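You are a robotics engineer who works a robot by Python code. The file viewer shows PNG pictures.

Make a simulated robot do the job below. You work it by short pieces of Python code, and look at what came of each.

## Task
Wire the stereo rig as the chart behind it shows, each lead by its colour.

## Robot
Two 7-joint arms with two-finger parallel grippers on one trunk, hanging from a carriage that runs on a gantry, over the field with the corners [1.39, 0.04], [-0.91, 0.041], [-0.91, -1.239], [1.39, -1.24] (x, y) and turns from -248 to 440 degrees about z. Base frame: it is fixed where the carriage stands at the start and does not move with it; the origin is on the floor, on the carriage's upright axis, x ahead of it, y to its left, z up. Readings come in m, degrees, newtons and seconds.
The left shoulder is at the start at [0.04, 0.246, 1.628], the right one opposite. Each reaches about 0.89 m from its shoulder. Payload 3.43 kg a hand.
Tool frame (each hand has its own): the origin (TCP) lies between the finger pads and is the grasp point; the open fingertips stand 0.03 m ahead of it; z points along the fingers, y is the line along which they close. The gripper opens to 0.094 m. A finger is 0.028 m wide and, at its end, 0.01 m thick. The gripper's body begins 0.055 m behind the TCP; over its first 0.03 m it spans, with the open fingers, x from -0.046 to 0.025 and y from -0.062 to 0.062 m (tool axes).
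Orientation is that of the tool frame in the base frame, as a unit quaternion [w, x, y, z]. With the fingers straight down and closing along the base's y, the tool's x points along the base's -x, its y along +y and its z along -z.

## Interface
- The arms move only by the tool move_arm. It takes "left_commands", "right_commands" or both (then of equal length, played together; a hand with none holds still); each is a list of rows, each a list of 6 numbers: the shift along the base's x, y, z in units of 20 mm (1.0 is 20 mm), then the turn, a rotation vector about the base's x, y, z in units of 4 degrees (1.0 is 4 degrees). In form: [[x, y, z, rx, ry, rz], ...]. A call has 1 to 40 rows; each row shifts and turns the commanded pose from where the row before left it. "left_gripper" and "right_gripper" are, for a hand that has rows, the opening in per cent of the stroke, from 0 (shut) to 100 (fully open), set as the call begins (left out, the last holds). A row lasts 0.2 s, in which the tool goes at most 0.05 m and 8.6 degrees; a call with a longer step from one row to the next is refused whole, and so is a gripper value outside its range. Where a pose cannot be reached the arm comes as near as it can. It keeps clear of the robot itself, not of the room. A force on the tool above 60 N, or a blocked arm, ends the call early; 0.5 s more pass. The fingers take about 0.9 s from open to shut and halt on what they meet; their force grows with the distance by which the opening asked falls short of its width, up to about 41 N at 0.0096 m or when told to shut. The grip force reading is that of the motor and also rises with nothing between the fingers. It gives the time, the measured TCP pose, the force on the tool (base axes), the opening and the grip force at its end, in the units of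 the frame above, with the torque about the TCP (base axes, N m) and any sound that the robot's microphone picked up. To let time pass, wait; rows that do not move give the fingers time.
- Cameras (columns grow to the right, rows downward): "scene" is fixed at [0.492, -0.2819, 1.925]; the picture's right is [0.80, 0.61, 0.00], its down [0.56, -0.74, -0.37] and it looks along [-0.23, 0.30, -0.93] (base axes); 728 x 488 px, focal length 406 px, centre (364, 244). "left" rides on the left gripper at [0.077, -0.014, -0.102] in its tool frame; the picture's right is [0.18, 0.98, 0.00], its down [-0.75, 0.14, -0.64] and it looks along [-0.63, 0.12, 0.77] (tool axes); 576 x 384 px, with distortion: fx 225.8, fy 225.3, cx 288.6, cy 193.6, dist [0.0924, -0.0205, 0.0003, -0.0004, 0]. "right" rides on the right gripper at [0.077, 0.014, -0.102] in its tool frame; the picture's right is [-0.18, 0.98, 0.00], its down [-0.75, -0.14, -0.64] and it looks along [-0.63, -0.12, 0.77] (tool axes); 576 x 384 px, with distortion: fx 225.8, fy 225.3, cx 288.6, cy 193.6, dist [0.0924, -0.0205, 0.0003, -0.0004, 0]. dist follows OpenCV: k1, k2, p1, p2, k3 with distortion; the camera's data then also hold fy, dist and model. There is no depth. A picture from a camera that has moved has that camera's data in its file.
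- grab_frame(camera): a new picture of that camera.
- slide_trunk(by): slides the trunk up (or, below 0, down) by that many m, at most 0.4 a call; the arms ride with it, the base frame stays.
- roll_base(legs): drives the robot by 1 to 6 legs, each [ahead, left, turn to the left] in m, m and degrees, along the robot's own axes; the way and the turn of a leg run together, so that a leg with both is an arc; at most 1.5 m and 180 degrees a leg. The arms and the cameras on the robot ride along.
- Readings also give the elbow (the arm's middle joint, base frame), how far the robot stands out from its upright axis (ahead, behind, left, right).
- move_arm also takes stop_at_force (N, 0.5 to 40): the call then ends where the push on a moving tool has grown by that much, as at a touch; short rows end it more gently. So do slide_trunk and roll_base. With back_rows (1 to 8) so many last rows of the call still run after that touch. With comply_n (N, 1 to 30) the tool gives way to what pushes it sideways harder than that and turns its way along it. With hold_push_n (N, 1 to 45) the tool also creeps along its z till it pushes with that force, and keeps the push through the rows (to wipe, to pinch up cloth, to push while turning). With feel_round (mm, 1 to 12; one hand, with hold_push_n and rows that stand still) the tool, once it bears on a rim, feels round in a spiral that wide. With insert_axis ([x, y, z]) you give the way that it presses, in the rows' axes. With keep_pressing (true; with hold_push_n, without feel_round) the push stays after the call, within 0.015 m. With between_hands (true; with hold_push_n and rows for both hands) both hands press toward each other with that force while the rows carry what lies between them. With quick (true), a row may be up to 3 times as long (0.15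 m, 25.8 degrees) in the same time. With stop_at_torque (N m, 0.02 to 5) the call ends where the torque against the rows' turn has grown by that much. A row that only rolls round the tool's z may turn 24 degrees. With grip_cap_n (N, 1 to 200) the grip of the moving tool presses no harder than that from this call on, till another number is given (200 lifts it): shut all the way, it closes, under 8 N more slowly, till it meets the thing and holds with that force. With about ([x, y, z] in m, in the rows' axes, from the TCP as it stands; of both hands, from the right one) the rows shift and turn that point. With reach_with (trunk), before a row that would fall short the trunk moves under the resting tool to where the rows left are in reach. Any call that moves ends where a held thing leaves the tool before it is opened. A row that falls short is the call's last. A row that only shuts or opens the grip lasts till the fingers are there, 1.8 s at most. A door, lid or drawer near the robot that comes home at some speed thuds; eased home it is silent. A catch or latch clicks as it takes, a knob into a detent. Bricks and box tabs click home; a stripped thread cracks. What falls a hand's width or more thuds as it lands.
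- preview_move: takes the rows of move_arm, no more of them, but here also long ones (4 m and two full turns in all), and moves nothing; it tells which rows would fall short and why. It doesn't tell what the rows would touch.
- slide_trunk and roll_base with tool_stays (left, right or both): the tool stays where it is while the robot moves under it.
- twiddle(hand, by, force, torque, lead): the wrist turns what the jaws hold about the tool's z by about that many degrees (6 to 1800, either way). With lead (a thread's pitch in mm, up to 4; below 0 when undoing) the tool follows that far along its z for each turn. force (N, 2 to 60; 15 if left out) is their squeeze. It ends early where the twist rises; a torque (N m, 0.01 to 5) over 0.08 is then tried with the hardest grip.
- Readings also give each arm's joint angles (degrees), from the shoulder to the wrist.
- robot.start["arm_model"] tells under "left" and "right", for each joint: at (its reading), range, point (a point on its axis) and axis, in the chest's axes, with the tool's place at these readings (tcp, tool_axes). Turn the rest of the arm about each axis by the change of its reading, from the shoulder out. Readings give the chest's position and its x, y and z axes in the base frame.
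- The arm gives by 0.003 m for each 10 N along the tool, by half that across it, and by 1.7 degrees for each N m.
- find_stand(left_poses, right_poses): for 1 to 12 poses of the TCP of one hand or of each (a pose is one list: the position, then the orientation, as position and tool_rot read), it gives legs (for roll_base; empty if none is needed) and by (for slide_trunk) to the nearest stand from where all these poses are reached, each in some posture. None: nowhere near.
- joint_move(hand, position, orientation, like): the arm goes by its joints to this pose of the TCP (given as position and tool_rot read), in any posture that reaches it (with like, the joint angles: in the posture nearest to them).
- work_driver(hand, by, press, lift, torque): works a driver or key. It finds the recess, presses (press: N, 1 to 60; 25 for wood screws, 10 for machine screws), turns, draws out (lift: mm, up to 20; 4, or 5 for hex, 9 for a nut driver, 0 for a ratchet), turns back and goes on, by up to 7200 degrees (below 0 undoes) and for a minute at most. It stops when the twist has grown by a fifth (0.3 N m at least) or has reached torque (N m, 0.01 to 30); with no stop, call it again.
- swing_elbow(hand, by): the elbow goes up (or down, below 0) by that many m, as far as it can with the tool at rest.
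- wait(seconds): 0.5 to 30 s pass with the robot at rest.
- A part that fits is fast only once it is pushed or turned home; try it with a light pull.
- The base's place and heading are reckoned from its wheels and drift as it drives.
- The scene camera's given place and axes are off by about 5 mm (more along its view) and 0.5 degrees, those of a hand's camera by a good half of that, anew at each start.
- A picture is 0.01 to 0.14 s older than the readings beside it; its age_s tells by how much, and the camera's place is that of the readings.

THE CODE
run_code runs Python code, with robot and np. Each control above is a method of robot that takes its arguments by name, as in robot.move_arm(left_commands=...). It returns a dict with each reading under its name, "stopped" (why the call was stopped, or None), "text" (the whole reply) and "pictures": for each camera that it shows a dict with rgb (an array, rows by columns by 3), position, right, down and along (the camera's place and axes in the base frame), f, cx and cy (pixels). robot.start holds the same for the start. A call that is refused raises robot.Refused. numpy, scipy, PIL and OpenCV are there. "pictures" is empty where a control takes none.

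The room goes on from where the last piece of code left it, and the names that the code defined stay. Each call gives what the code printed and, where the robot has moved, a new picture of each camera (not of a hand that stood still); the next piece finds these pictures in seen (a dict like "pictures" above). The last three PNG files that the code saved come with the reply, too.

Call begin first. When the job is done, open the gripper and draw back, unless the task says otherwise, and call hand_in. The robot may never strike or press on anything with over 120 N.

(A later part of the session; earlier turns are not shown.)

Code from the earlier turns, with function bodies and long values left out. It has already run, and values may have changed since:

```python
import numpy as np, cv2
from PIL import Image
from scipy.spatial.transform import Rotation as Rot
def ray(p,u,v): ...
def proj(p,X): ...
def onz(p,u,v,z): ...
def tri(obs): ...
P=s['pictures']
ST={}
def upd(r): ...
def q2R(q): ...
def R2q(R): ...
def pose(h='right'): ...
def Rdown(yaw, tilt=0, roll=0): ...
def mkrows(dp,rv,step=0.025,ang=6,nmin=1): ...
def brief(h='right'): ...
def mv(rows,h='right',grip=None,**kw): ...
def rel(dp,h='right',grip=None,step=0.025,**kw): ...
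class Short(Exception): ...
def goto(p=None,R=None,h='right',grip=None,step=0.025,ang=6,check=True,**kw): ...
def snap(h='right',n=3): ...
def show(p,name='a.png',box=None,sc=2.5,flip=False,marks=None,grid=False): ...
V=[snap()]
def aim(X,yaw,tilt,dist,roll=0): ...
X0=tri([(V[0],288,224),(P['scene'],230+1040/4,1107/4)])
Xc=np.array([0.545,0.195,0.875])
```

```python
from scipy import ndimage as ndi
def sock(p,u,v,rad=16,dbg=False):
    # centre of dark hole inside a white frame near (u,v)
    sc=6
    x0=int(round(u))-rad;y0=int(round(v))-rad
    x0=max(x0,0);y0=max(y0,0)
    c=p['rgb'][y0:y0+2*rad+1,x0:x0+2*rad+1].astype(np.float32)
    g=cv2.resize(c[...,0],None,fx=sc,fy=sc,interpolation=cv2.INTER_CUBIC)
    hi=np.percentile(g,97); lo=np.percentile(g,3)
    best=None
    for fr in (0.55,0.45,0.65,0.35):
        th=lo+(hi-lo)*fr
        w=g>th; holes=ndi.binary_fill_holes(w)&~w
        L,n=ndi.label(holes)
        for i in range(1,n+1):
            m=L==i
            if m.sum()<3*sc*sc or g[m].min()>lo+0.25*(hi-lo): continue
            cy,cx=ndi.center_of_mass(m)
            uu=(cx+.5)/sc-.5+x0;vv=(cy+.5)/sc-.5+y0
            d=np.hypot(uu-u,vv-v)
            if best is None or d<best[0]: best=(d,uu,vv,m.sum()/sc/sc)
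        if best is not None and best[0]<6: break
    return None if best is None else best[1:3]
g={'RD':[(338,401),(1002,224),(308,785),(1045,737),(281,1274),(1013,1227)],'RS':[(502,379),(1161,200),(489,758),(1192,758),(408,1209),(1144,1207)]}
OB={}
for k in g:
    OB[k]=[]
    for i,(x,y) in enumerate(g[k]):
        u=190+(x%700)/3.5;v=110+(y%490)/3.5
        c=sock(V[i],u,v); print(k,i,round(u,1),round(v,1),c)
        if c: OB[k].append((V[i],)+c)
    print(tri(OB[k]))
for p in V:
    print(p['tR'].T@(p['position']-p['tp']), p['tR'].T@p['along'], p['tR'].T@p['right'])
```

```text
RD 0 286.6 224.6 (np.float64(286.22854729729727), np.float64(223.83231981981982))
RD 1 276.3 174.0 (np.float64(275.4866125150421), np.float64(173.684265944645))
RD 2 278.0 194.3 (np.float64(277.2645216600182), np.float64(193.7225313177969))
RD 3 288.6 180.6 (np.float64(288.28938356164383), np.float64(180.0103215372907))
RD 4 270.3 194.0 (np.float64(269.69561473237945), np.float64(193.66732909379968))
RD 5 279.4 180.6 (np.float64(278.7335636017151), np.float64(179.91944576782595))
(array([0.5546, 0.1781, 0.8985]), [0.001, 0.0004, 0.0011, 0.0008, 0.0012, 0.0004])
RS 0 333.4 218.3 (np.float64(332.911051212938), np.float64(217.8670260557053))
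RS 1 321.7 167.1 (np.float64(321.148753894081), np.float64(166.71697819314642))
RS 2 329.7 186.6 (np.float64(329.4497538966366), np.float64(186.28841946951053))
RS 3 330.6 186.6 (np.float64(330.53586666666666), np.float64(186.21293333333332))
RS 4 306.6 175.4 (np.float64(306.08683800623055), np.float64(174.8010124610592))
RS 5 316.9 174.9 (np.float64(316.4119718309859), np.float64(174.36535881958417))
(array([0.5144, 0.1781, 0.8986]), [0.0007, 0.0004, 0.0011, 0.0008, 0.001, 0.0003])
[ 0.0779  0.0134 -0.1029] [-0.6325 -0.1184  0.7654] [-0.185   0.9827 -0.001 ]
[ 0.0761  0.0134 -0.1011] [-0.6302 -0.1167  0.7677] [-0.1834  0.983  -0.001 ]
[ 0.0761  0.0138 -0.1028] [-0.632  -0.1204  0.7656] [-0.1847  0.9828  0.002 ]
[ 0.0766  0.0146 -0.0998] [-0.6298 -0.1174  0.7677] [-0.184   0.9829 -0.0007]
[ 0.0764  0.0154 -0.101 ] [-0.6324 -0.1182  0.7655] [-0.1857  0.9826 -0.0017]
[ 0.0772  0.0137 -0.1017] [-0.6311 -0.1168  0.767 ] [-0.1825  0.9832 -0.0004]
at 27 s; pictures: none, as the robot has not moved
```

```python
brief()
for i in range(3):
    o=robot.grab_frame(camera='right'); print(list(o.keys()) if i==0 else '', o['pictures']['right']['position'])
    upd(robot.wait(seconds=0.5)); brief()
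for i in range(4):
    o=rel([0.01*(-1)**i,0,0]); brief(); print(o['pictures']['right']['position'],sock(o['pictures']['right'],316-(10 if i%2==0 else 0)*-1,174))
    upd(robot.wait(seconds=0.5)); brief(); p=snap(); print(p['position'],sock(p,316+(10 if i%2==0 else 0),174))
```

```text
right p [0.5316 0.0945 0.9708] yaw 90.0 z [ 0.0014  0.2621 -0.965 ] F [-0.2, -0.9, -0.2] T [-0.03, 0.02, 0.03] gap 0.0938 gf 0.0 stop None J [-5.3, -6.3, 18.0, 104.4, -6.1, -82.9, -13.8] []
['stopped', 'text', 'taken', 'pictures'] [ 0.5178 -0.0067  1.0487]
right p [0.5317 0.0948 0.9707] yaw 89.9 z [ 0.0016  0.2623 -0.965 ] F [0.3, -0.4, 0.1] T [-0.04, 0.02, 0.02] gap 0.0938 gf 0.1 stop None J [-5.3, -6.1, 17.8, 104.3, -5.9, -82.9, -13.6] []
 [ 0.5177 -0.007   1.0487]
right p [0.5317 0.0949 0.9707] yaw 90.5 z [-0.0011  0.2607 -0.9654] F [-0.1, -0.1, 0.2] T [-0.02, -0.01, -0.02] gap 0.0938 gf 0.1 stop None J [-5.2, -6.3, 18.1, 104.3, -6.3, -83.0, -14.1] []
 [ 0.5183 -0.0066  1.049 ]
right p [0.5317 0.0948 0.9707] yaw 90.5 z [-0.0011  0.2607 -0.9654] F [-0.3, 0.6, 0.1] T [0.03, -0.04, 0.02] gap 0.0938 gf 0.1 stop None J [-5.2, -6.3, 18.1, 104.3, -6.3, -83.0, -14.1] []
right p [0.5417 0.0948 0.9712] yaw 90.6 z [-0.0013  0.2609 -0.9654] F [0.3, -0.4, 0.5] T [0.01, 0.02, 0.02] gap 0.0938 gf 0.1 stop None J [-4.4, -6.8, 20.3, 103.7, -7.2, -83.1, -15.4] []
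Traceback (most recent call last):
  File "code11", line 7, in <module>
    o=rel([0.01*(-1)**i,0,0]); brief(); print(o['pictures']['right']['position'],sock(o['pictures']['right'],316-(10 if i%2==0 else 0)*-1,174))
                                              ~~~~~~~~~~~~~^^^^^^^^^
KeyError: 'right'
at 30 s; pictures: scene, right
```

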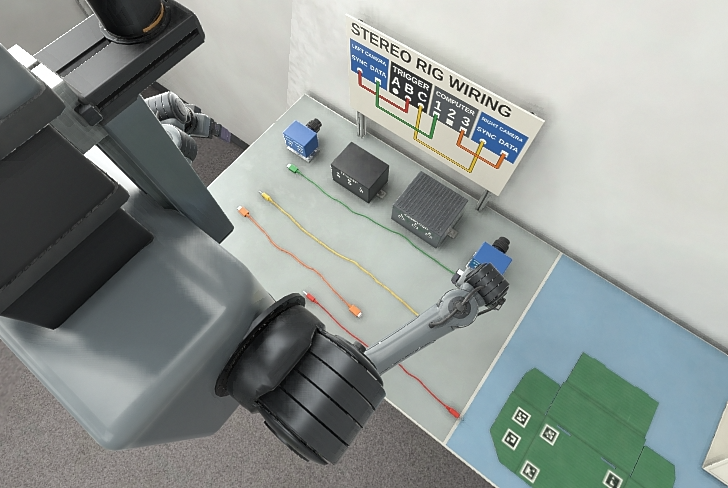

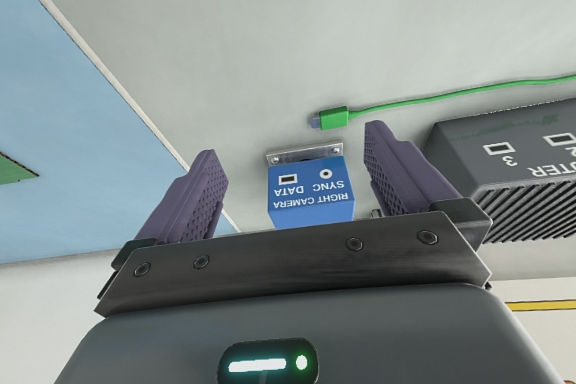

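```python
def settle(t=0.6): return upd(robot.wait(seconds=t))
def snap(h='right',n=3,t=0.8):
    if t: settle(t)
    fs=[robot.grab_frame(camera=h)['pictures'][h] for i in range(n)]
    p=dict(fs[-1]); p['rgb']=np.mean([f['rgb'].astype(np.float32) for f in fs],0).round().astype(np.uint8)
    if h!='scene': p['tp'],p['tR']=pose(h); p['h']=h
    return p
W=[]
Xc=np.array([0.535,0.178,0.8985])
for X,yaw,tilt,dist,roll in [(Xc,90,0,0.07,0),(Xc,90,35,0.06,0),(Xc,130,20,0.08,0),(Xc,50,15,0.08,0),(Xc,90,15,0.07,20),(Xc,90,15,0.07,-20),(Xc+[-0.1,0,0],90,20,0.12,0),
      (Xc+[-0.2,0,0],90,0,0.08,0),(Xc+[-0.2,0,0],90,35,0.07,0),(Xc+[-0.2,0,0],125,20,0.09,0),(Xc+[-0.2,0,0],65,15,0.10,0)]:
    p,R=aim(X,yaw,tilt,dist,roll)
    try: goto(p,R)
    except Short as e: print('skip',e); continue
    W.append(snap()); q=W[-1]
    print(q['tp'],q['tR'].T@(q['position']-q['tp']), q['tR'].T@q['along'], q['tR'].T@q['right'])
show(W[6],'a.png',sc=2);show(W[-3],'b.png',sc=2)
```

```text
[0.5294 0.1391 0.969 ] [ 0.0765  0.0144 -0.1009] [-0.6318 -0.1182  0.7661] [-0.1833  0.9831  0.0006]
[0.5274 0.1155 0.9291] [ 0.0779  0.0146 -0.1017] [-0.6319 -0.1166  0.7662] [-0.1828  0.9832 -0.0012]
[0.5732 0.1201 0.9574] [ 0.077   0.0142 -0.1009] [-0.6304 -0.1179  0.7673] [-0.184   0.9828 -0.0001]
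[0.488  0.1352 0.9602] [ 0.0775  0.0136 -0.1009] [-0.6295 -0.1195  0.7678] [-0.1845  0.9829  0.0017]
[0.5476 0.1219 0.9548] [ 0.0771  0.0145 -0.1014] [-0.631  -0.1174  0.7669] [-0.185   0.9826 -0.0017]
[0.5094 0.1223 0.9508] [ 0.0768  0.0153 -0.1003] [-0.6277 -0.119   0.7694] [-0.1864  0.9825 -0.0002]
[0.4235 0.0756 0.9788] [ 0.0769  0.0146 -0.101 ] [-0.6303 -0.1178  0.7674] [-0.1838  0.9829 -0.    ]
[0.326  0.1355 0.9764] [ 0.0774  0.0145 -0.1018] [-0.6322 -0.1164  0.766 ] [-0.1829  0.9831 -0.0015]
[0.329  0.1047 0.9333] [ 0.0761  0.0148 -0.1019] [-0.6305 -0.1173  0.7672] [-0.1829  0.9831 -0.0001]
[0.3699 0.1109 0.9624] [ 0.0801  0.0134 -0.101 ] [-0.6315 -0.1169  0.7666] [-0.1855  0.9826 -0.0029]
[0.2947 0.1124 0.9766] [ 0.0775  0.0132 -0.1003] [-0.6294 -0.1157  0.7685] [-0.1837  0.983  -0.0023]
at 61 s; pictures: scene, right, a.png, b.png
```

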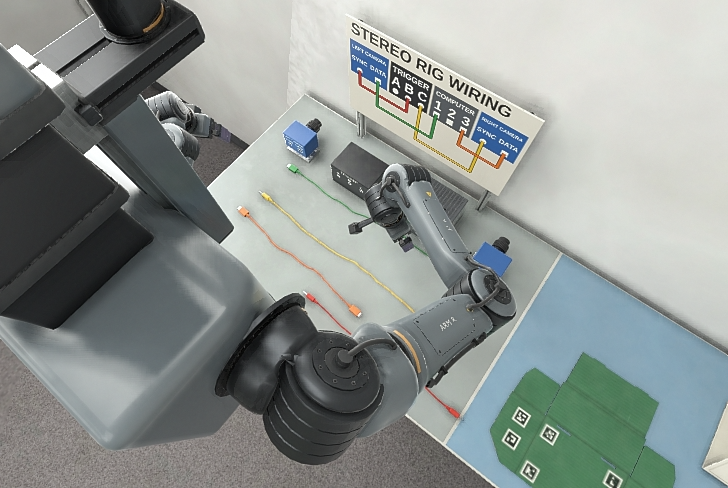

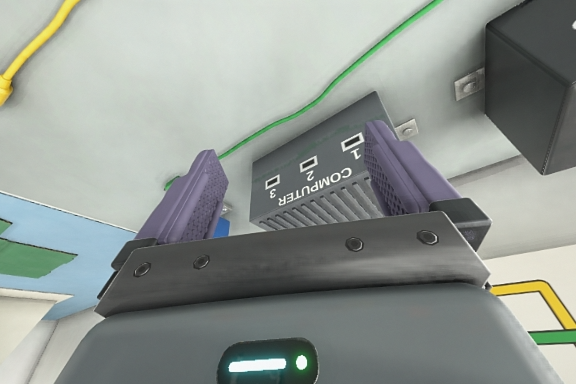

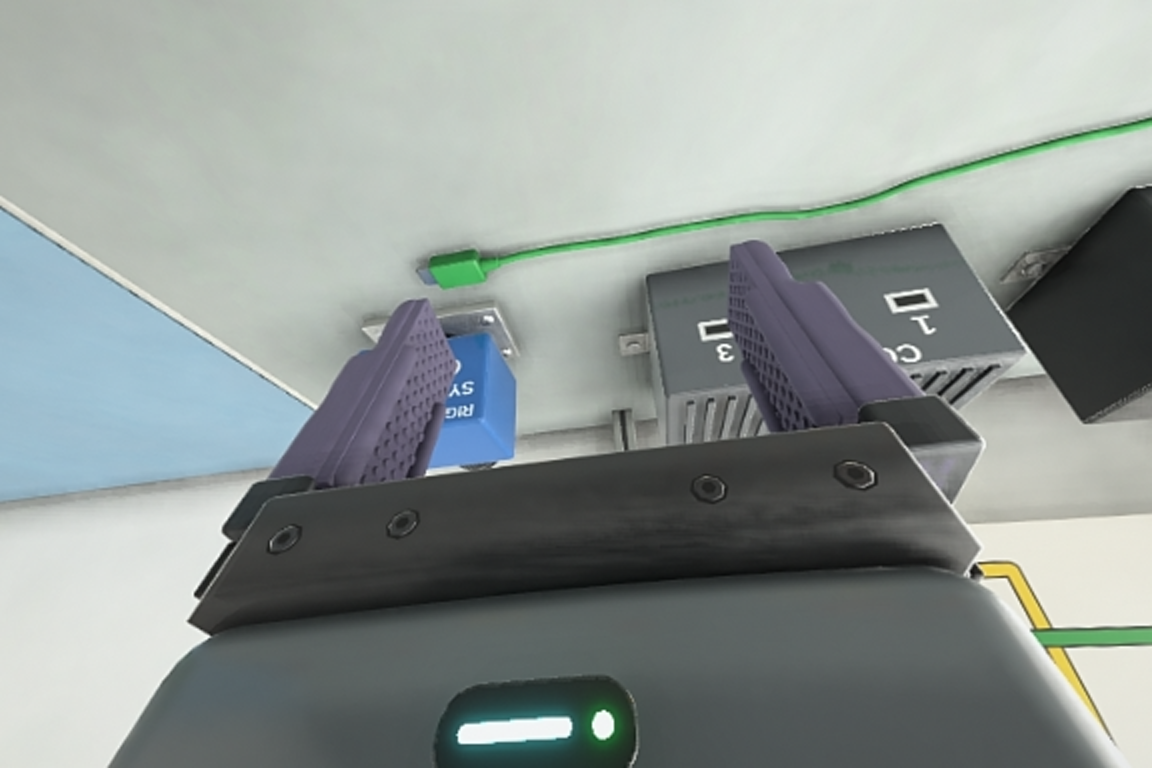

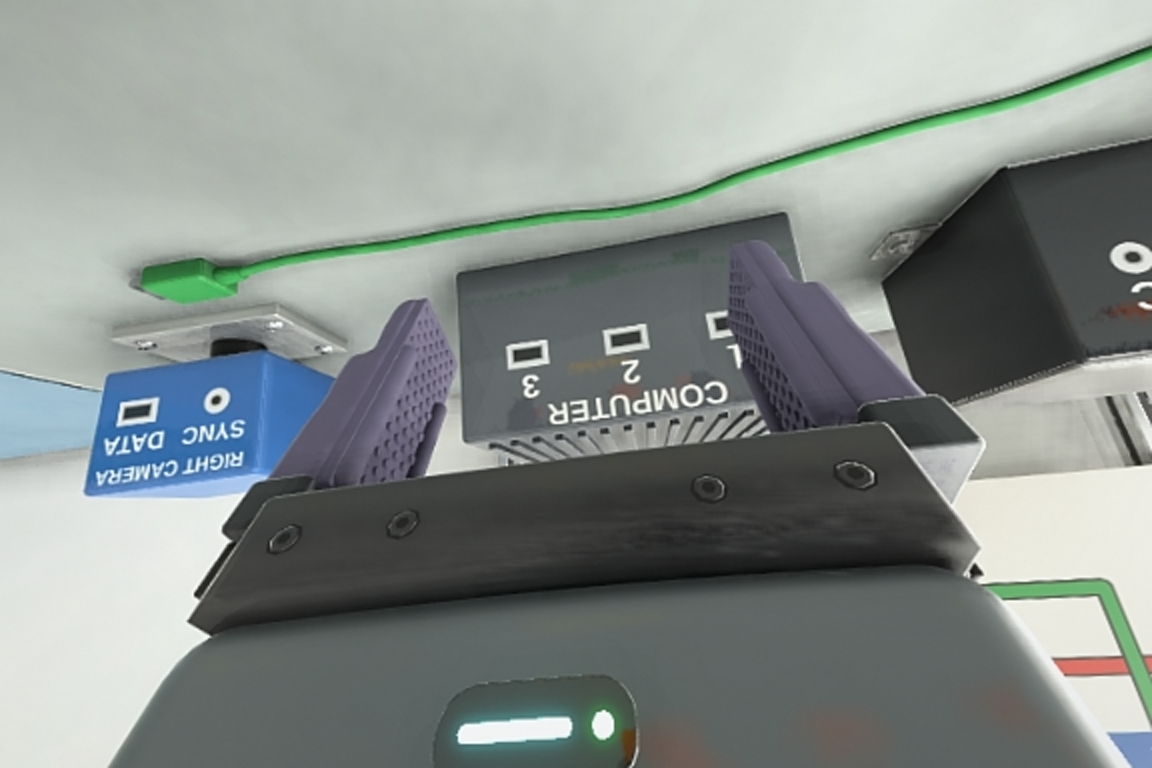

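```python
from scipy.optimize import least_squares
SK={'RD':np.array([0.5546,0.1781,0.8985]),'RS':np.array([0.5144,0.1781,0.8986])}
def ony(p,u,v,y):
    o,d=ray(p,u,v);return o+d*(y-o[1])/d[1]
SK['C3']=tri([(W[8],264,177),(W[10],272,181)])[0]
SK['C2']=tri([(W[8],313,169),(W[10],308,163)])[0]
SK['C1']=tri([(W[6],455,149.5),(W[10],352,143)])[0]
print(SK)
def collect(views,SK,tol=3.5):
    ob=[]
    for i,p in enumerate(views):
        for k,X in SK.items():
            u,v=proj(p,X)[0]
            if not(20<u<556 and 20<v<230): continue
            c=sock(p,u,v,rad=18)
            if c and np.hypot(c[0]-u,c[1]-v)<tol: ob.append((i,k,c[0],c[1]))
    return ob
ob=collect(W,SK); print(len(ob))
C0={'right':np.mean([q['tR'].T@(q['position']-q['tp']) for q in W],0)}
A0={'right':Rot.from_matrix([q['tR'].T@np.stack([q['right'],q['down'],q['along']],1) for q in W]).mean().as_matrix()}
print(C0,A0)
def corr(p,d,mode='cam'):
    q=dict(p); h=p.get('h','right')
    A=np.stack([p['right'],p['down'],p['along']],1); A=Rot.from_matrix(A).as_matrix(); c=p['position']
    if mode!='cam':
        A2=p['tR']@A0[h]; c2=p['tp']+p['tR']@C0[h]
        if mode=='tool': A,c=A2,c2
        else: A=Rot.from_matrix([A,A2]).mean().as_matrix(); c=(c+c2)/2
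    tR=A@A0[h].T
    q['tR2']=tR; q['tp2']=c-tR@C0[h]
    q['position']=c+tR@d[:3]
    A=A@Rot.from_rotvec(d[3:6]).as_matrix()
    q['right'],q['down'],q['along']=A.T
    return q
ks=list(SK)
for mode in('cam','tool','avg'):
    def res(x):
        cs=[corr(p,x[:6],mode) for p in W]
        r=[proj(cs[i],x[6+3*ks.index(k):9+3*ks.index(k)])[0]-[u,v] for i,k,u,v in ob]
        return np.r_[np.ravel(r),x[:3]/0.003*0.5,x[3:6]/0.005*0.5]
    sol=least_squares(res,np.r_[np.zeros(6),np.ravel([SK[k] for k in ks])],x_scale=0.001)
    print(mode,np.std(sol.fun[:-6]),sol.x[:6]);print(sol.x[6:].reshape(-1,3))
    if mode=='cam':
        for o,rr in zip(ob,sol.fun[:-6].reshape(-1,2)): print(o[:2],rr.round(2),end='; ')
        print()
```

```text
{'RD': array([0.5546, 0.1781, 0.8985]), 'RS': array([0.5144, 0.1781, 0.8986]), 'C3': array([0.3589, 0.1772, 0.8999]), 'C2': array([0.3133, 0.1777, 0.8994]), 'C1': array([0.268 , 0.1782, 0.8996])}
31
{'right': array([ 0.0773,  0.0143, -0.1011])} {'right': array([[-0.1841, -0.754 , -0.6305],
       [ 0.9829, -0.1417, -0.1175],
       [-0.0007, -0.6414,  0.7672]])}
cam 0.535614559075602 [-0.0009 -0.0007  0.0002 -0.003  -0.0021  0.0022]
[[0.5547 0.178  0.8992]
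 [0.5148 0.1781 0.8993]
 [0.3611 0.1787 0.8994]
 [0.3152 0.1786 0.8996]
 [0.2696 0.1787 0.8996]]
(0, 'RD') [ 0.83 -0.63]; (0, 'RS') [ 0.79 -0.68]; (0, 'C3') [ 1.31 -0.75]; (1, 'RD') [-0.6   0.85]; (1, 'RS') [-0.6   0.82]; (1, 'C3') [-0.97  0.65]; (2, 'RD') [ 0.66 -0.43]; (2, 'RS') [ 0.58 -0.45]; (3, 'RD') [0.59 0.27]; (3, 'RS') [0.75 0.24]; (4, 'RD') [-0.72  0.45]; (4, 'RS') [-0.72  0.41]; (4, 'C3') [-0.48  0.13]; (4, 'C2') [-0.07 -0.18]; (4, 'C1') [-0.17 -0.24]; (5, 'RD') [-0.13  0.2 ]; (5, 'RS') [0.07 0.11]; (6, 'C1') [-0.27 -0.09]; (7, 'RD') [0.29 0.17]; (7, 'RS') [0.04 0.15]; (7, 'C3') [-0.29  0.15]; (7, 'C2') [-0.52  0.07]; (8, 'RD') [-0.23 -0.48]; (8, 'RS') [-0.26 -0.52]; (8, 'C3') [-0.13 -0.63]; (8, 'C2') [-0.38 -0.59]; (9, 'C2') [0.29 1.37]; (9, 'C1') [0.16 1.01]; (10, 'C3') [ 0.3  -0.42]; (10, 'C2') [ 0.18 -0.45]; (10, 'C1') [-0.12 -0.39]; 
tool 0.603398548195613 [-0.0019 -0.0012 -0.0008 -0.0009  0.0002  0.0013]
[[0.5548 0.1785 0.8997]
 [0.5149 0.1785 0.8999]
 [0.3611 0.1788 0.9001]
 [0.315  0.1787 0.9005]
 [0.269  0.179  0.9007]]
avg 0.42063199117392874 [-0.0014 -0.0009 -0.0003 -0.0019 -0.001   0.0018]
[[0.5547 0.1783 0.8995]
 [0.5148 0.1783 0.8996]
 [0.3611 0.1787 0.8997]
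 [0.3151 0.1787 0.9   ]
 [0.2693 0.1789 0.9002]]
at 61 s; pictures: none, as the robot has not moved
```

```python
DD={'right':sol.x[:6].copy()}
for i,k in enumerate(ks): SK[k]=sol.x[6+3*i:9+3*i].copy()
def cal(p): return corr(p,DD[p.get('h','right')],'avg')
Wc=[cal(p) for p in W]
def ortho(p,o,ex,ey,w,hh,res=0.0002,name=None,tick=0.01):
    # image x along ex, image y along -ey; centred on o
    nx=int(w/res);ny=int(hh/res)
    a=(np.arange(nx)-nx/2+.5)*res;b=-(np.arange(ny)-ny/2+.5)*res
    X=np.array(o)+a[None,:,None]*np.array(ex)+b[:,None,None]*np.array(ey)
    uv=proj(p,X.reshape(-1,3)).reshape(ny,nx,2).astype(np.float32)
    im=cv2.remap(p['rgb'],uv[...,0],uv[...,1],cv2.INTER_CUBIC)
    if tick:
        im=im.copy()
        for t in np.arange(-int(w/2/tick),int(w/2/tick)+1):
            x=int(nx/2+t*tick/res); cv2.line(im,(x,0),(x,10),(255,0,0),1); cv2.putText(im,'%d'%round(t*tick*1000),(x-8,22),0,0.35,(255,0,0),1)
            for s_ in np.arange(-int(hh/2/tick),int(hh/2/tick)+1):
                y=int(ny/2-s_*tick/res); cv2.circle(im,(x,y),1,(255,0,255),-1)
        for t in np.arange(-int(hh/2/tick),int(hh/2/tick)+1):
            y=int(ny/2-t*tick/res); cv2.line(im,(0,y),(10,y),(255,0,0),1); cv2.putText(im,'%d'%round(t*tick*1000),(12,y+4),0,0.35,(255,0,0),1)
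    if name: Image.fromarray(im).save(name)
    return im
EX,EY,EZ=np.eye(3)
ims=[ortho(Wc[i],[0.51,0.15,0.845],EX,EY,0.12,0.08) for i in (0,1,3,6,7,8)]
Image.fromarray(np.vstack([np.hstack(ims[j:j+2]) for j in (0,2,4)])).save('a.png')
ortho(Wc[8],[0.40,0.1785,0.9],EX,EZ,0.42,0.16,0.0003,'b.png')
# gripper body in tool frame
TC=dict(W[0]); TC['position']=C0['right']+DD['right'][:3]; A=A0['right']@Rot.from_rotvec(DD['right'][3:]).as_matrix(); TC['right'],TC['down'],TC['along']=A.T
for n,(u,v) in dict(plateL=(128,244),plateR=(443,212)).items(): print(n,onz(TC,u,v,-0.055))
for n,(u,v) in dict(tipL1=(213,149),tipL2=(229,182),tipR1=(365,123),tipR2=(364,160)).items(): print(n,onz(TC,u,v,0.03))
for n,(u,v) in dict(plateL=(95,310),plateR=(491,273)).items():
    o,d=ray(TC,u,v); print(n,o+d*(0.025-o[0])/d[0])
```

```text
plateL [ 0.0268 -0.0471 -0.055 ]
plateR [ 0.0232  0.047  -0.055 ]
tipL1 [ 0.0136 -0.0478  0.03  ]
tipL2 [-0.0136 -0.0473  0.03  ]
tipR1 [0.013  0.0477 0.03  ]
tipR2 [-0.0129  0.048   0.03  ]
plateL [ 0.025  -0.0455 -0.074 ]
plateR [ 0.025   0.0459 -0.0743]
at 61 s; pictures: a.png, b.png
```

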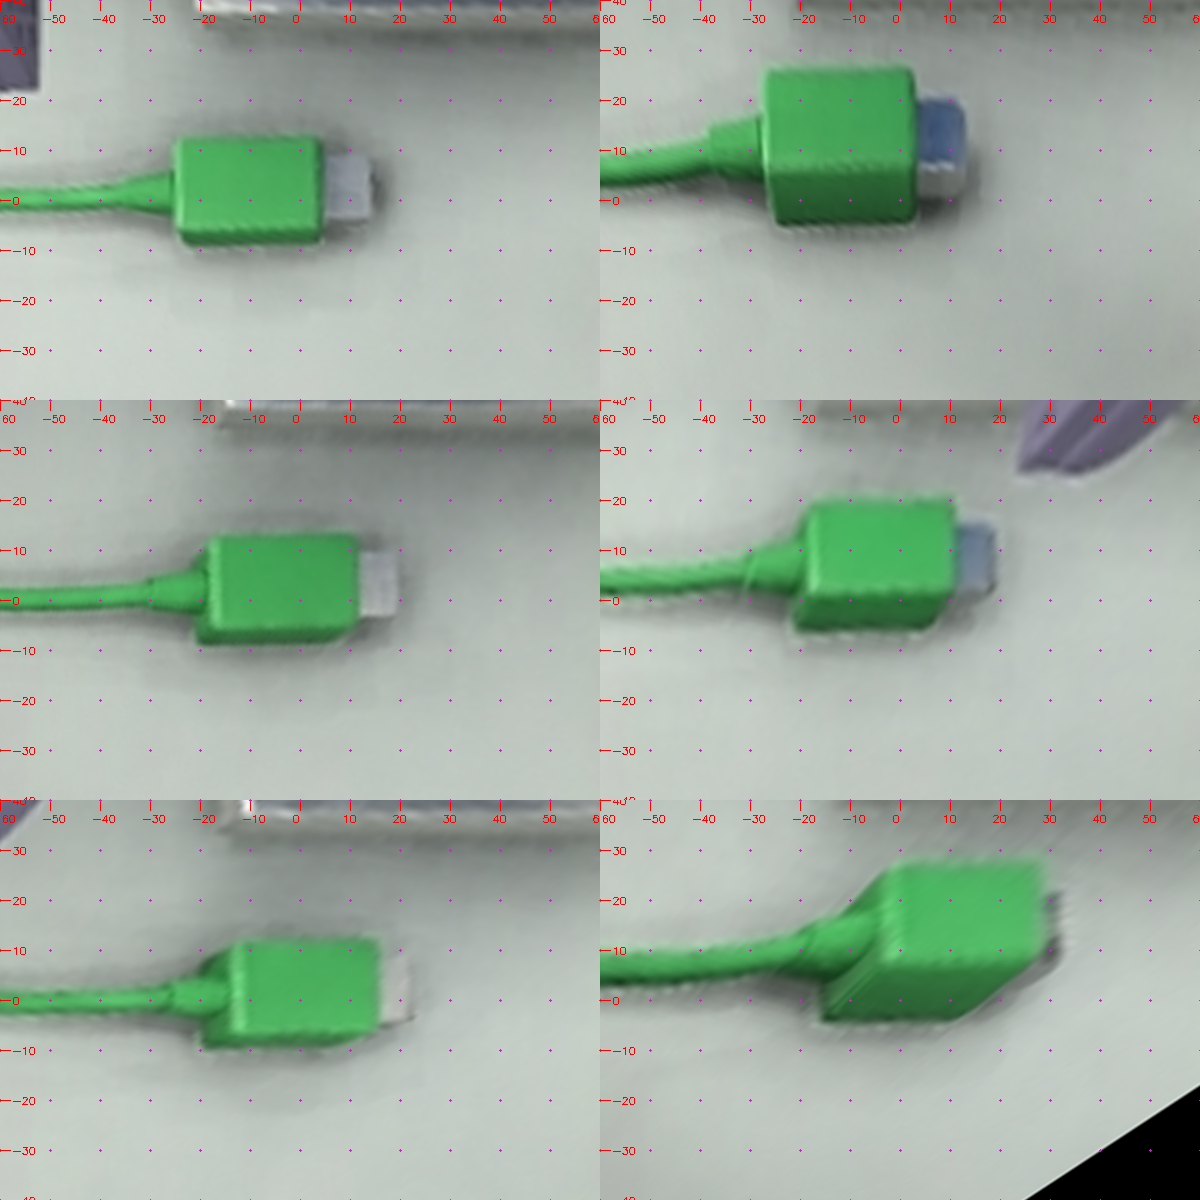

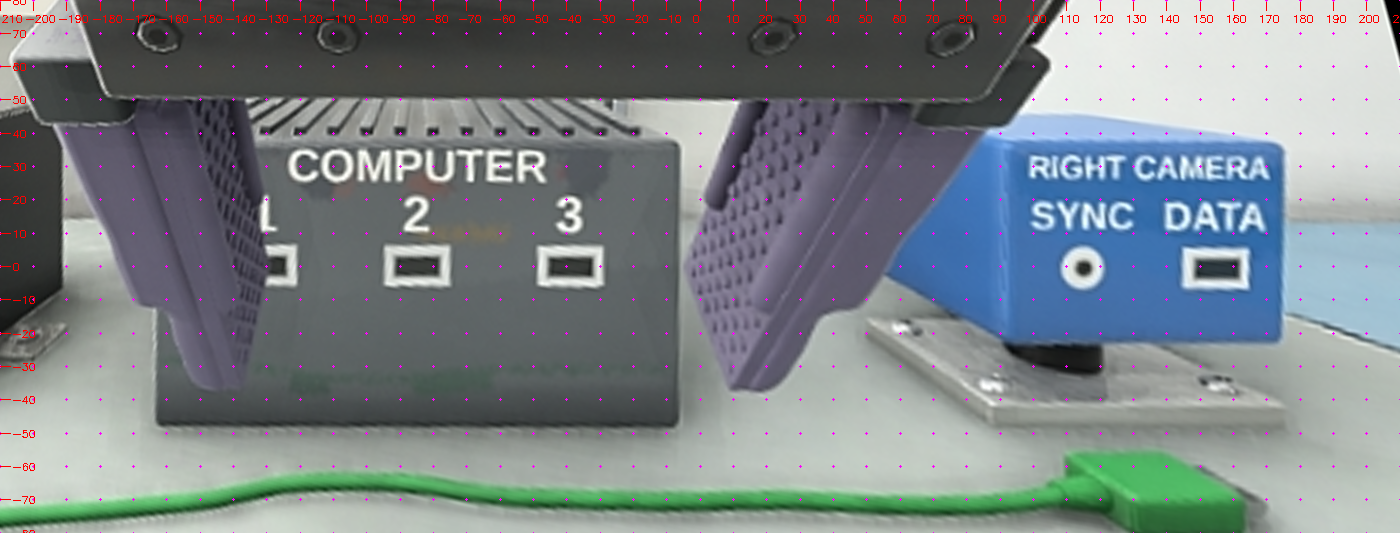

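```python
ims=[ortho(Wc[i],[0.505,0.137,0.863],EX,EY,0.07,0.05,0.0001,tick=0.005) for i in (0,1,3,6,7,8)]
Image.fromarray(np.vstack([np.hstack(ims[j:j+2]) for j in (0,2,4)])).save('a.png')
goto([0.42,0.07,0.96],Rdown(45),grip=32)
goto([0.45,0.06,0.90],Rdown(0)); settle(); brief()
o=rel([0,0,-0.03],step=0.002,stop_at_force=4); brief()
settle(); brief()
rel([0,0,0.03]); brief()
```

```text
Traceback (most recent call last):
  File "code15", line 5, in <module>
    goto([0.45,0.06,0.90],Rdown(0)); settle(); brief()
    ~~~~^^^^^^^^^^^^^^^^^^^^^^^^^^^
  File "code8", line 10, in goto
    if 'every row is in reach' not in t: raise Short(t)
                                         ^^^^^^^^^^^^^^
Short: right hand would fall short: row 1, 2, 4 (row 1: joint 5, 7 at its end (1 is at the shoulder); short by 0.002 m and 3.0 degrees; another posture of the arm reaches the last pose; with reach_with the robot looks for a place from which the rows are in reach)
at 62 s; pictures: scene, right, a.png
```

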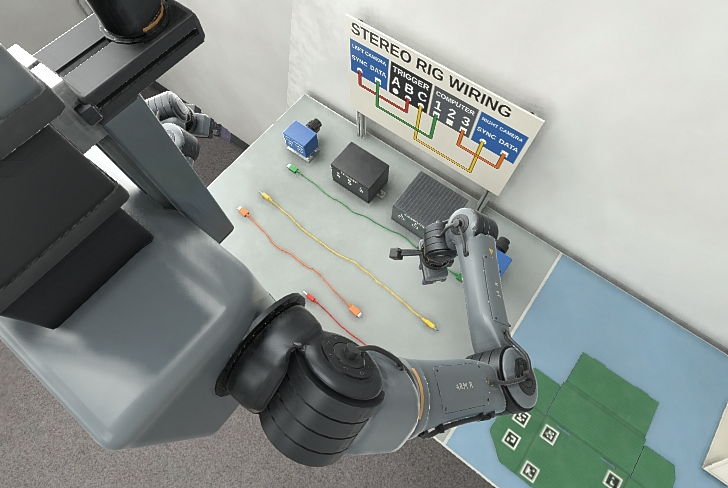

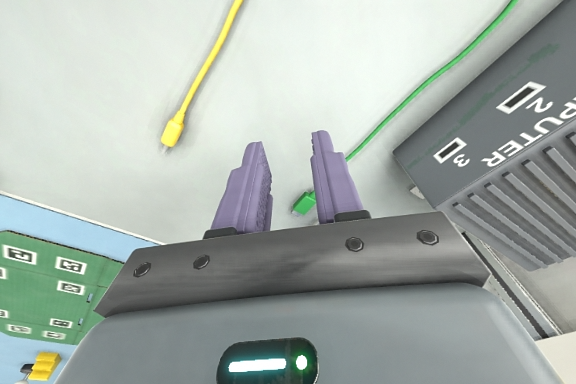

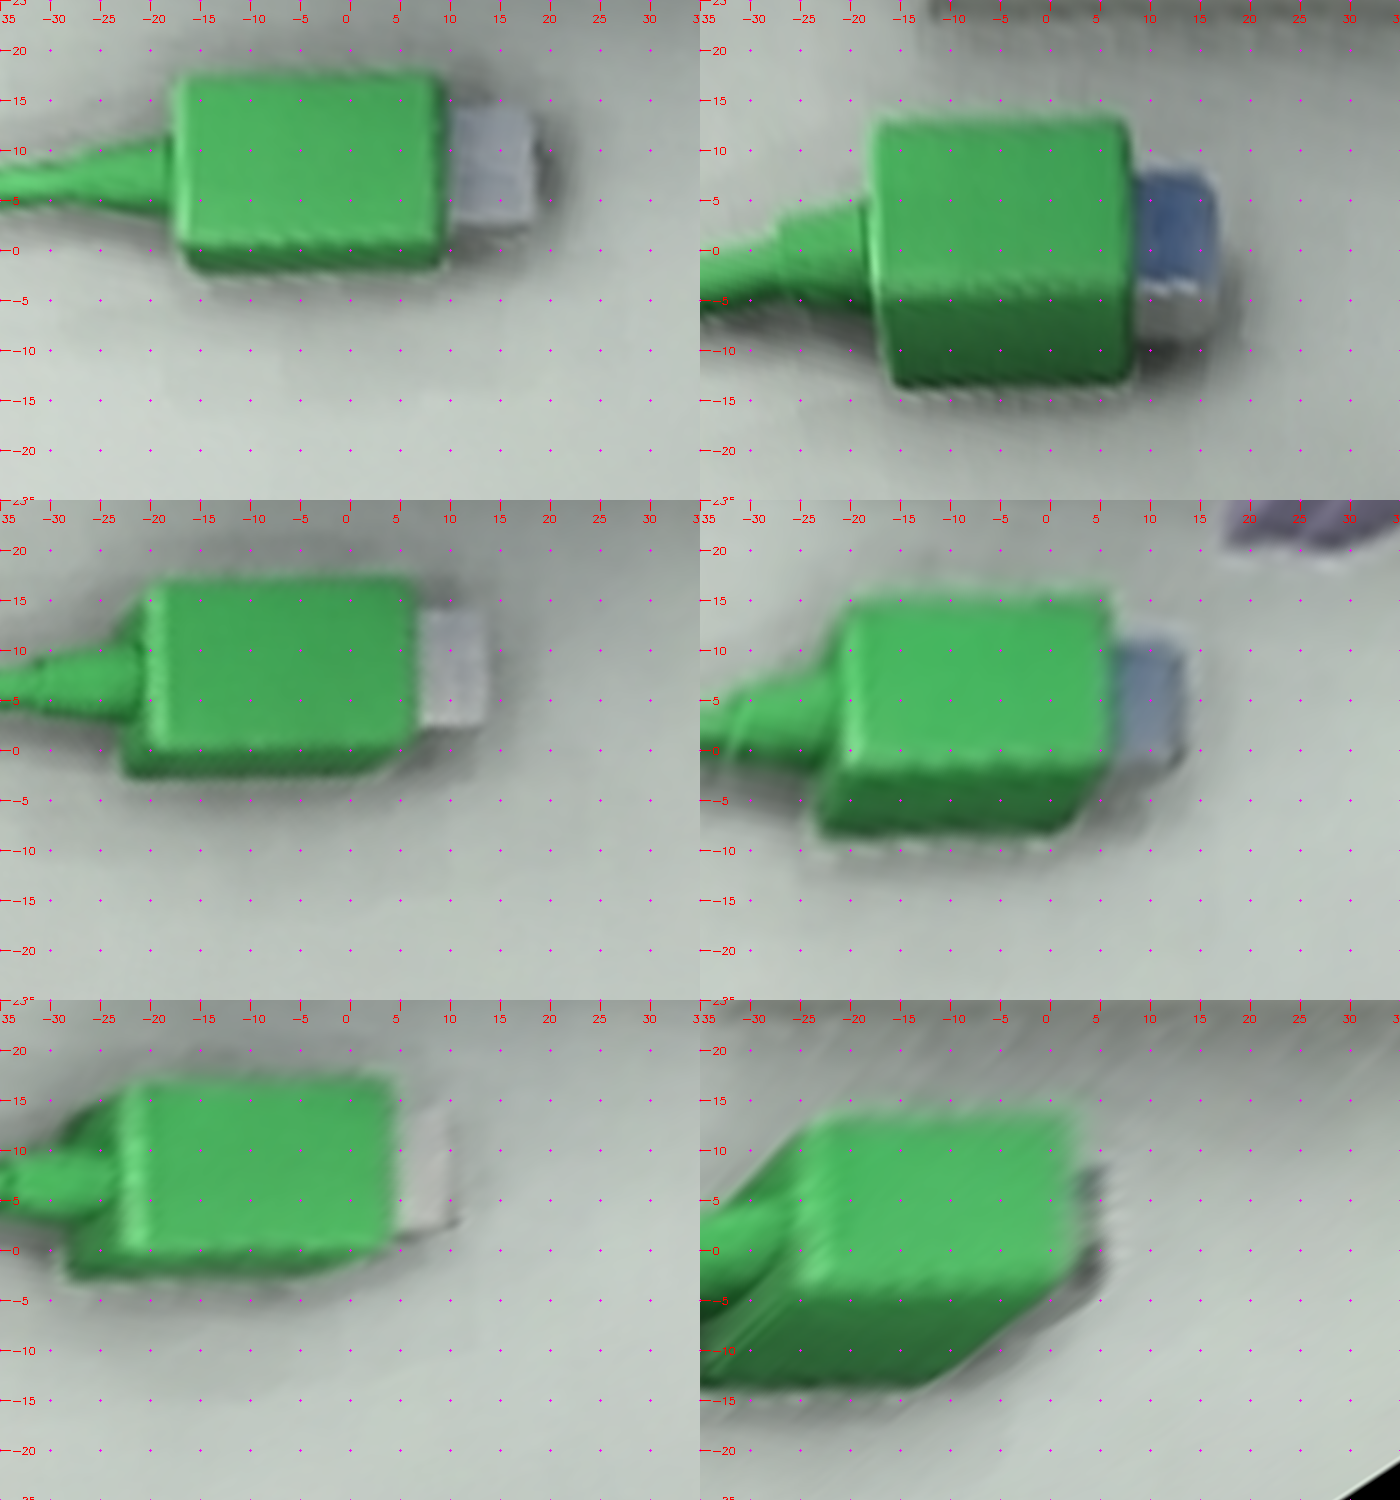

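```python
brief(); brief('left')
upd(robot.slide_trunk(by=0.12))
goto([-0.2,-0.12,1.10],Rdown(110,25),h='left'); brief('left')
upd(robot.roll_base(legs=[[0.13,0,0]])); brief()
o=upd(robot.joint_move(hand='right',position=[0.45,0.10,1.0],orientation=R2q(Rdown(90)),like=[0,5,0,70,0,-70,0])); print(o['text'])
```

```text
right p [0.4202 0.0685 0.9599] yaw 45.3 z [-0.0029 -0.0034 -1.    ] F [-0.7, 0.6, 0.2] T [-0.02, 0.0, -0.01] gap 0.0302 gf 0.0 stop None J [34.6, 36.9, -56.2, 91.1, -83.5, -41.1, 172.4] []
left p [-0.2482 -0.0001  1.0584] yaw 120.0 z [-0.2129  0.3618 -0.9076] F [-0.8, 0.2, 0.7] T [-0.01, 0.02, 0.01] gap 0.0937 gf 0.0 stop None J [-12.5, -12.5, 32.0, 126.4, 22.1, -84.0, -26.4] []
Traceback (most recent call last):
  File "code16", line 4, in <module>
    goto([-0.2,-0.12,1.10],Rdown(110,25),h='left'); brief('left')
    ~~~~^^^^^^^^^^^^^^^^^^^^^^^^^^^^^^^^^^^^^^^^^^
  File "code8", line 10, in goto
    if 'every row is in reach' not in t: raise Short(t)
                                         ^^^^^^^^^^^^^^
Short: left hand would fall short: row 1, 2, 3, 4, 5, 6, 7 (row 1: the arm would meet the robot's body; short by 0.021 m and 1.0 degrees; another posture of the arm reaches the last pose; with reach_with the robot looks for a place from which the rows are in reach)
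at 64 s; pictures: scene, right, left
```

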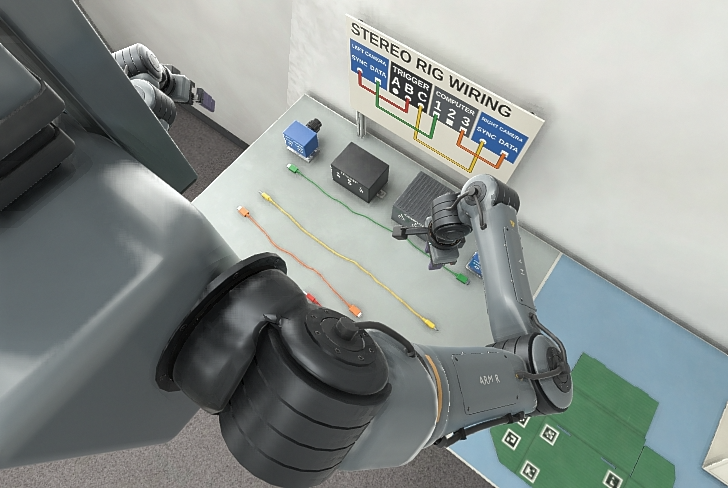

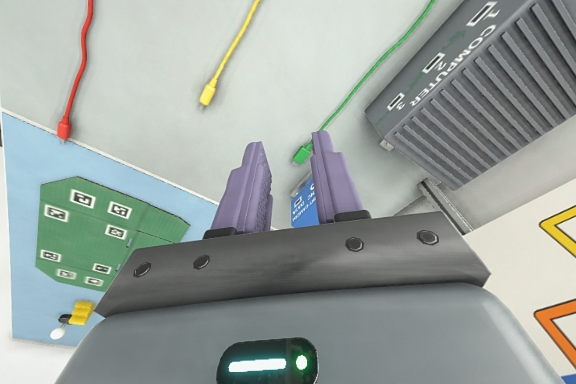

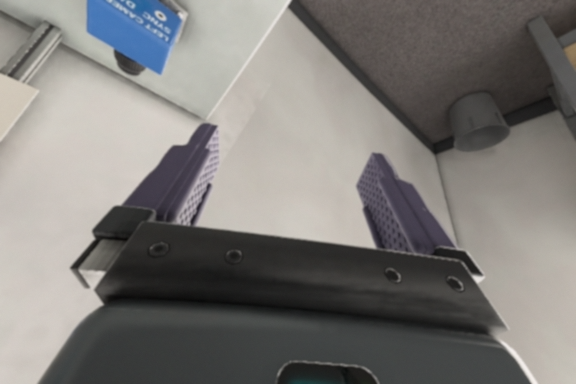

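```python
o=upd(robot.joint_move(hand='right',position=[0.45,0.0,1.05],orientation=R2q(Rdown(90)),like=[0,5,0,80,0,-80,0])); brief()
upd(robot.roll_base(legs=[[0.13,0,0]])); brief(); print(ST['text'])
```

```text
right p [0.4495 0.0004 1.0488] yaw 90.0 z [-0.0042  0.0014 -1.    ] F [-0.8, 0.1, 0.5] T [0.01, -0.01, -0.03] gap 0.0302 gf 0.0 stop None J [-15.2, -2.3, 5.8, 106.6, -21.3, -91.4, 14.4] []
right p [0.4509 0.1292 1.0506] yaw 90.0 z [-0.0028  0.     -1.    ] F [0.1, -0.6, -0.3] T [-0.02, 0.02, 0.02] gap 0.0302 gf 0.0 stop None J [-15.1, -2.2, 5.7, 106.6, -21.3, -91.4, 14.6] []
clock: 69.6
left_position: [-0.2474, 0.1251, 1.179]
left_tool_rot: [-0.105, 0.847, -0.486, -0.186]
left_wrist_force: [0.2, 0.7, -0.9]
left_wrist_torque: [-0.03, 0.02, 0.02]
left_finger_gap: 0.0937
left_grip_force: 0.1
left_joint angles: [-12.6, -12.4, 32.0, 126.5, 21.8, -84.1, -26.1]
left_elbow: [0.0124, -0.2139, 1.2673]
right_position: [0.4509, 0.1292, 1.0506]
right_tool_rot: [0.001, 0.707, -0.707, -0.001]
right_wrist_force: [0.1, -0.6, -0.3]
right_wrist_torque: [-0.02, 0.02, 0.02]
right_finger_gap: 0.0302
right_grip_force: 0.0
right_joint angles: [-15.1, -2.2, 5.7, 106.6, -21.3, -91.4, 14.6]
right_elbow: [0.4356, -0.2301, 1.2648]
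trunk travel left (down, up): [-0.751, 0.03]
robot x, y, heading: [0.199, -0.2073, 89.3]
stands out: [0.387, 0.094, 0.515, 0.313]
chest position: [0.2017, -0.2085, 1.5984]
chest axes: [[0.0098, 1.0, 0.0002], [-1.0, 0.0098, 0.0], [0.0, -0.0002, 1.0]]
at 70 s; pictures: scene, right, left
```

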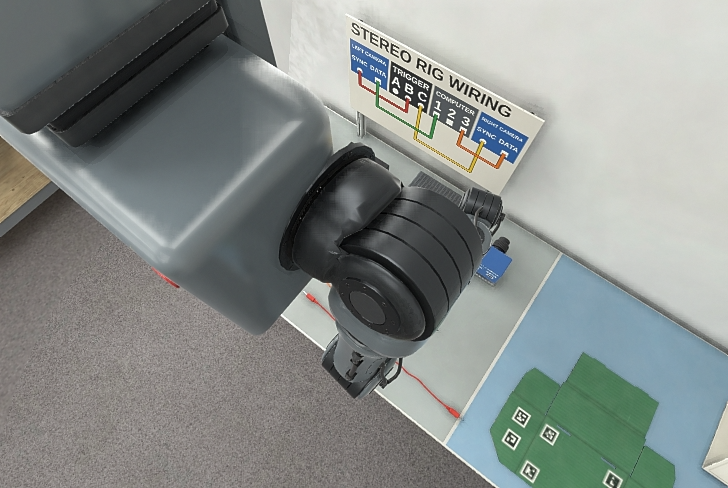

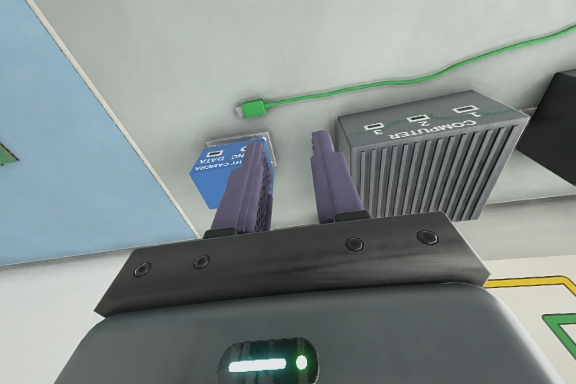

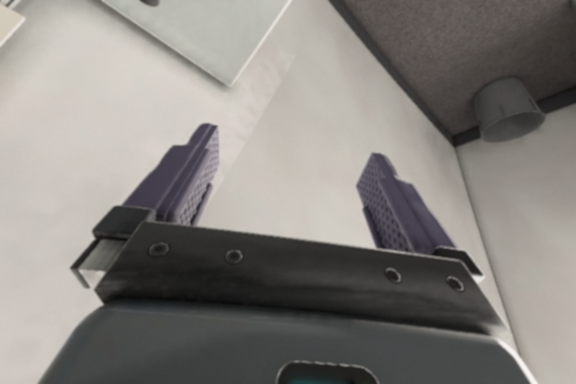

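```python
goto([0.45,0.07,0.94],Rdown(90)); brief()
p=cal(snap()); 
for k in SK:
    u,v=proj(p,SK[k])[0]; print(k,u,v,sock(p,u,v) if 20<u<556 and 20<v<230 else None)
goto([0.45,0.07,0.895],Rdown(0)); settle(); brief()
o=rel([0,0,-0.025],step=0.001,stop_at_force=3); brief()
settle(); brief()
rel([0,0,0.03]); settle(); brief()
G=[cal(snap())]
show(G[0],'a.png',sc=2)
```

```text
right p [0.4481 0.0695 0.9378] yaw 90.0 z [-0.0028  0.     -1.    ] F [0.4, 0.3, -0.4] T [-0.03, 0.0, 0.03] gap 0.0302 gf 0.1 stop None J [-20.5, 6.2, -2.9, 92.6, -15.2, -71.1, 18.7] []
RD 207.12464076602708 257.1109219096118 None
RS 244.53474345260076 252.3029760276573 None
C3 402.3823732293227 234.8064341214548 None
C2 458.4843661682544 229.473922110733 (np.float64(462.58251992842037), np.float64(228.71827720839434))
C1 520.0615662326059 223.82172225659713 (np.float64(521.0124920936116), np.float64(223.32143421884882))
right p [0.451  0.0701 0.896 ] yaw 0.1 z [-0.002 -0.008 -1.   ] F [-1.0, 0.0, 0.2] T [-0.03, 0.01, -0.02] gap 0.0302 gf 0.0 stop None J [-16.0, -11.0, 8.7, 82.3, 18.3, -64.0, 61.3] []
STOPPED stopped in row 19 (right hand): the force on the tool changed by as much as was asked; the commanded pose now lies on the row's line, as far along as the tool got
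right p [0.4512 0.07   0.8796] yaw 0.1 z [-0.002 -0.008 -1.   ] F [0.8, -0.8, 0.1] T [0.0, -0.01, -0.01] gap 0.0302 gf 0.0 stop stopped in row 19 (right hand): the force on the tool changed by as much as was asked; the commanded pose now lies on the row's line, as far along as the tool got J [-14.5, -11.2, 10.1, 78.3, 17.0, -61.3, 61.6] []
right p [0.4512 0.07   0.8796] yaw 0.1 z [-0.002 -0.008 -1.   ] F [0.1, -0.1, 0.1] T [0.02, -0.02, -0.02] gap 0.0302 gf 0.0 stop None J [-14.5, -11.2, 10.1, 78.3, 17.0, -61.3, 61.6] []
right p [0.452  0.0702 0.911 ] yaw 0.1 z [-0.002 -0.008 -1.   ] F [0.1, 0.6, -0.1] T [-0.01, 0.01, -0.04] gap 0.0302 gf 0.0 stop None J [-17.4, -10.9, 7.6, 85.9, 19.8, -66.2, 60.4] []
at 83 s; pictures: scene, right, a.png
```

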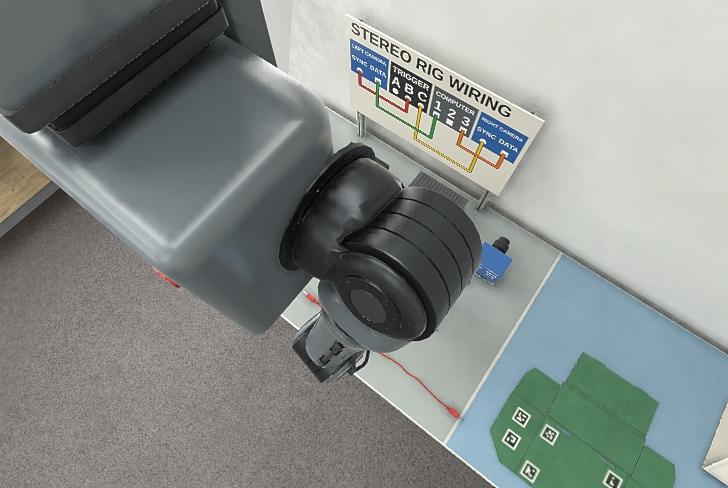

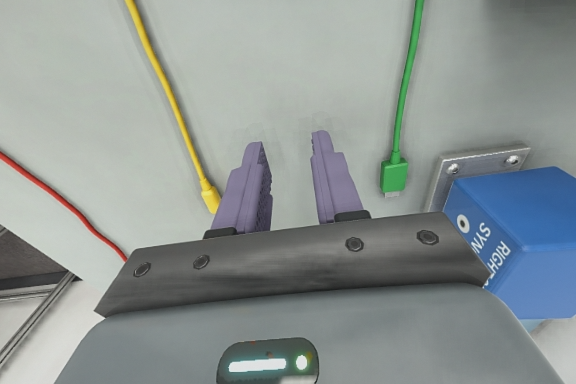

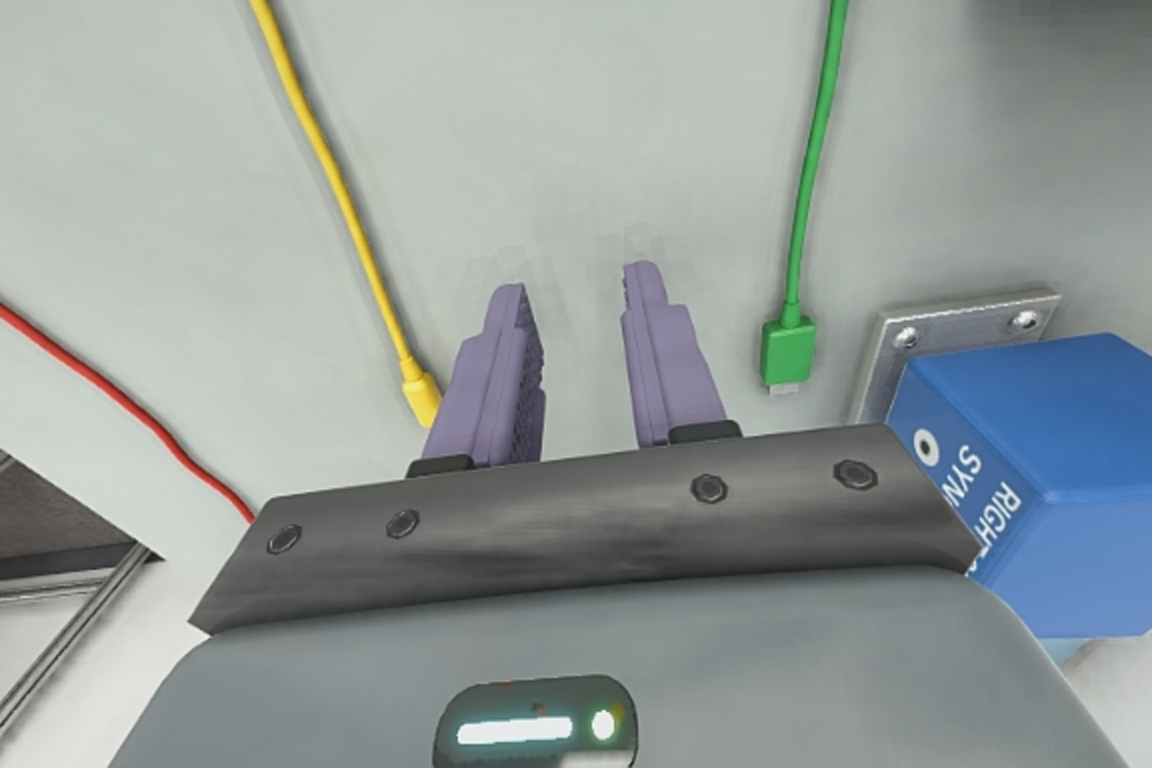

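```python
ZT=0.8497
goto([0.44,0.135,0.96],Rdown(0)); 
G.append(cal(snap()))
a=ortho(G[0],[0.45,0.14,0.852],EX,EY,0.22,0.1,0.0002); b=ortho(G[1],[0.45,0.14,0.852],EX,EY,0.22,0.1,0.0002)
Image.fromarray(np.vstack([a,b])).save('a.png')
print(ony(G[0],462.5,223,0.1785), sock(G[0],462.5,223), proj(G[0],SK['RS']))
```

```text
[0.5153 0.1785 0.9001] (np.float64(462.03452751817235), np.float64(223.2924022152994)) [[461.8915 222.0208]]
at 86 s; pictures: scene, right, a.png
```

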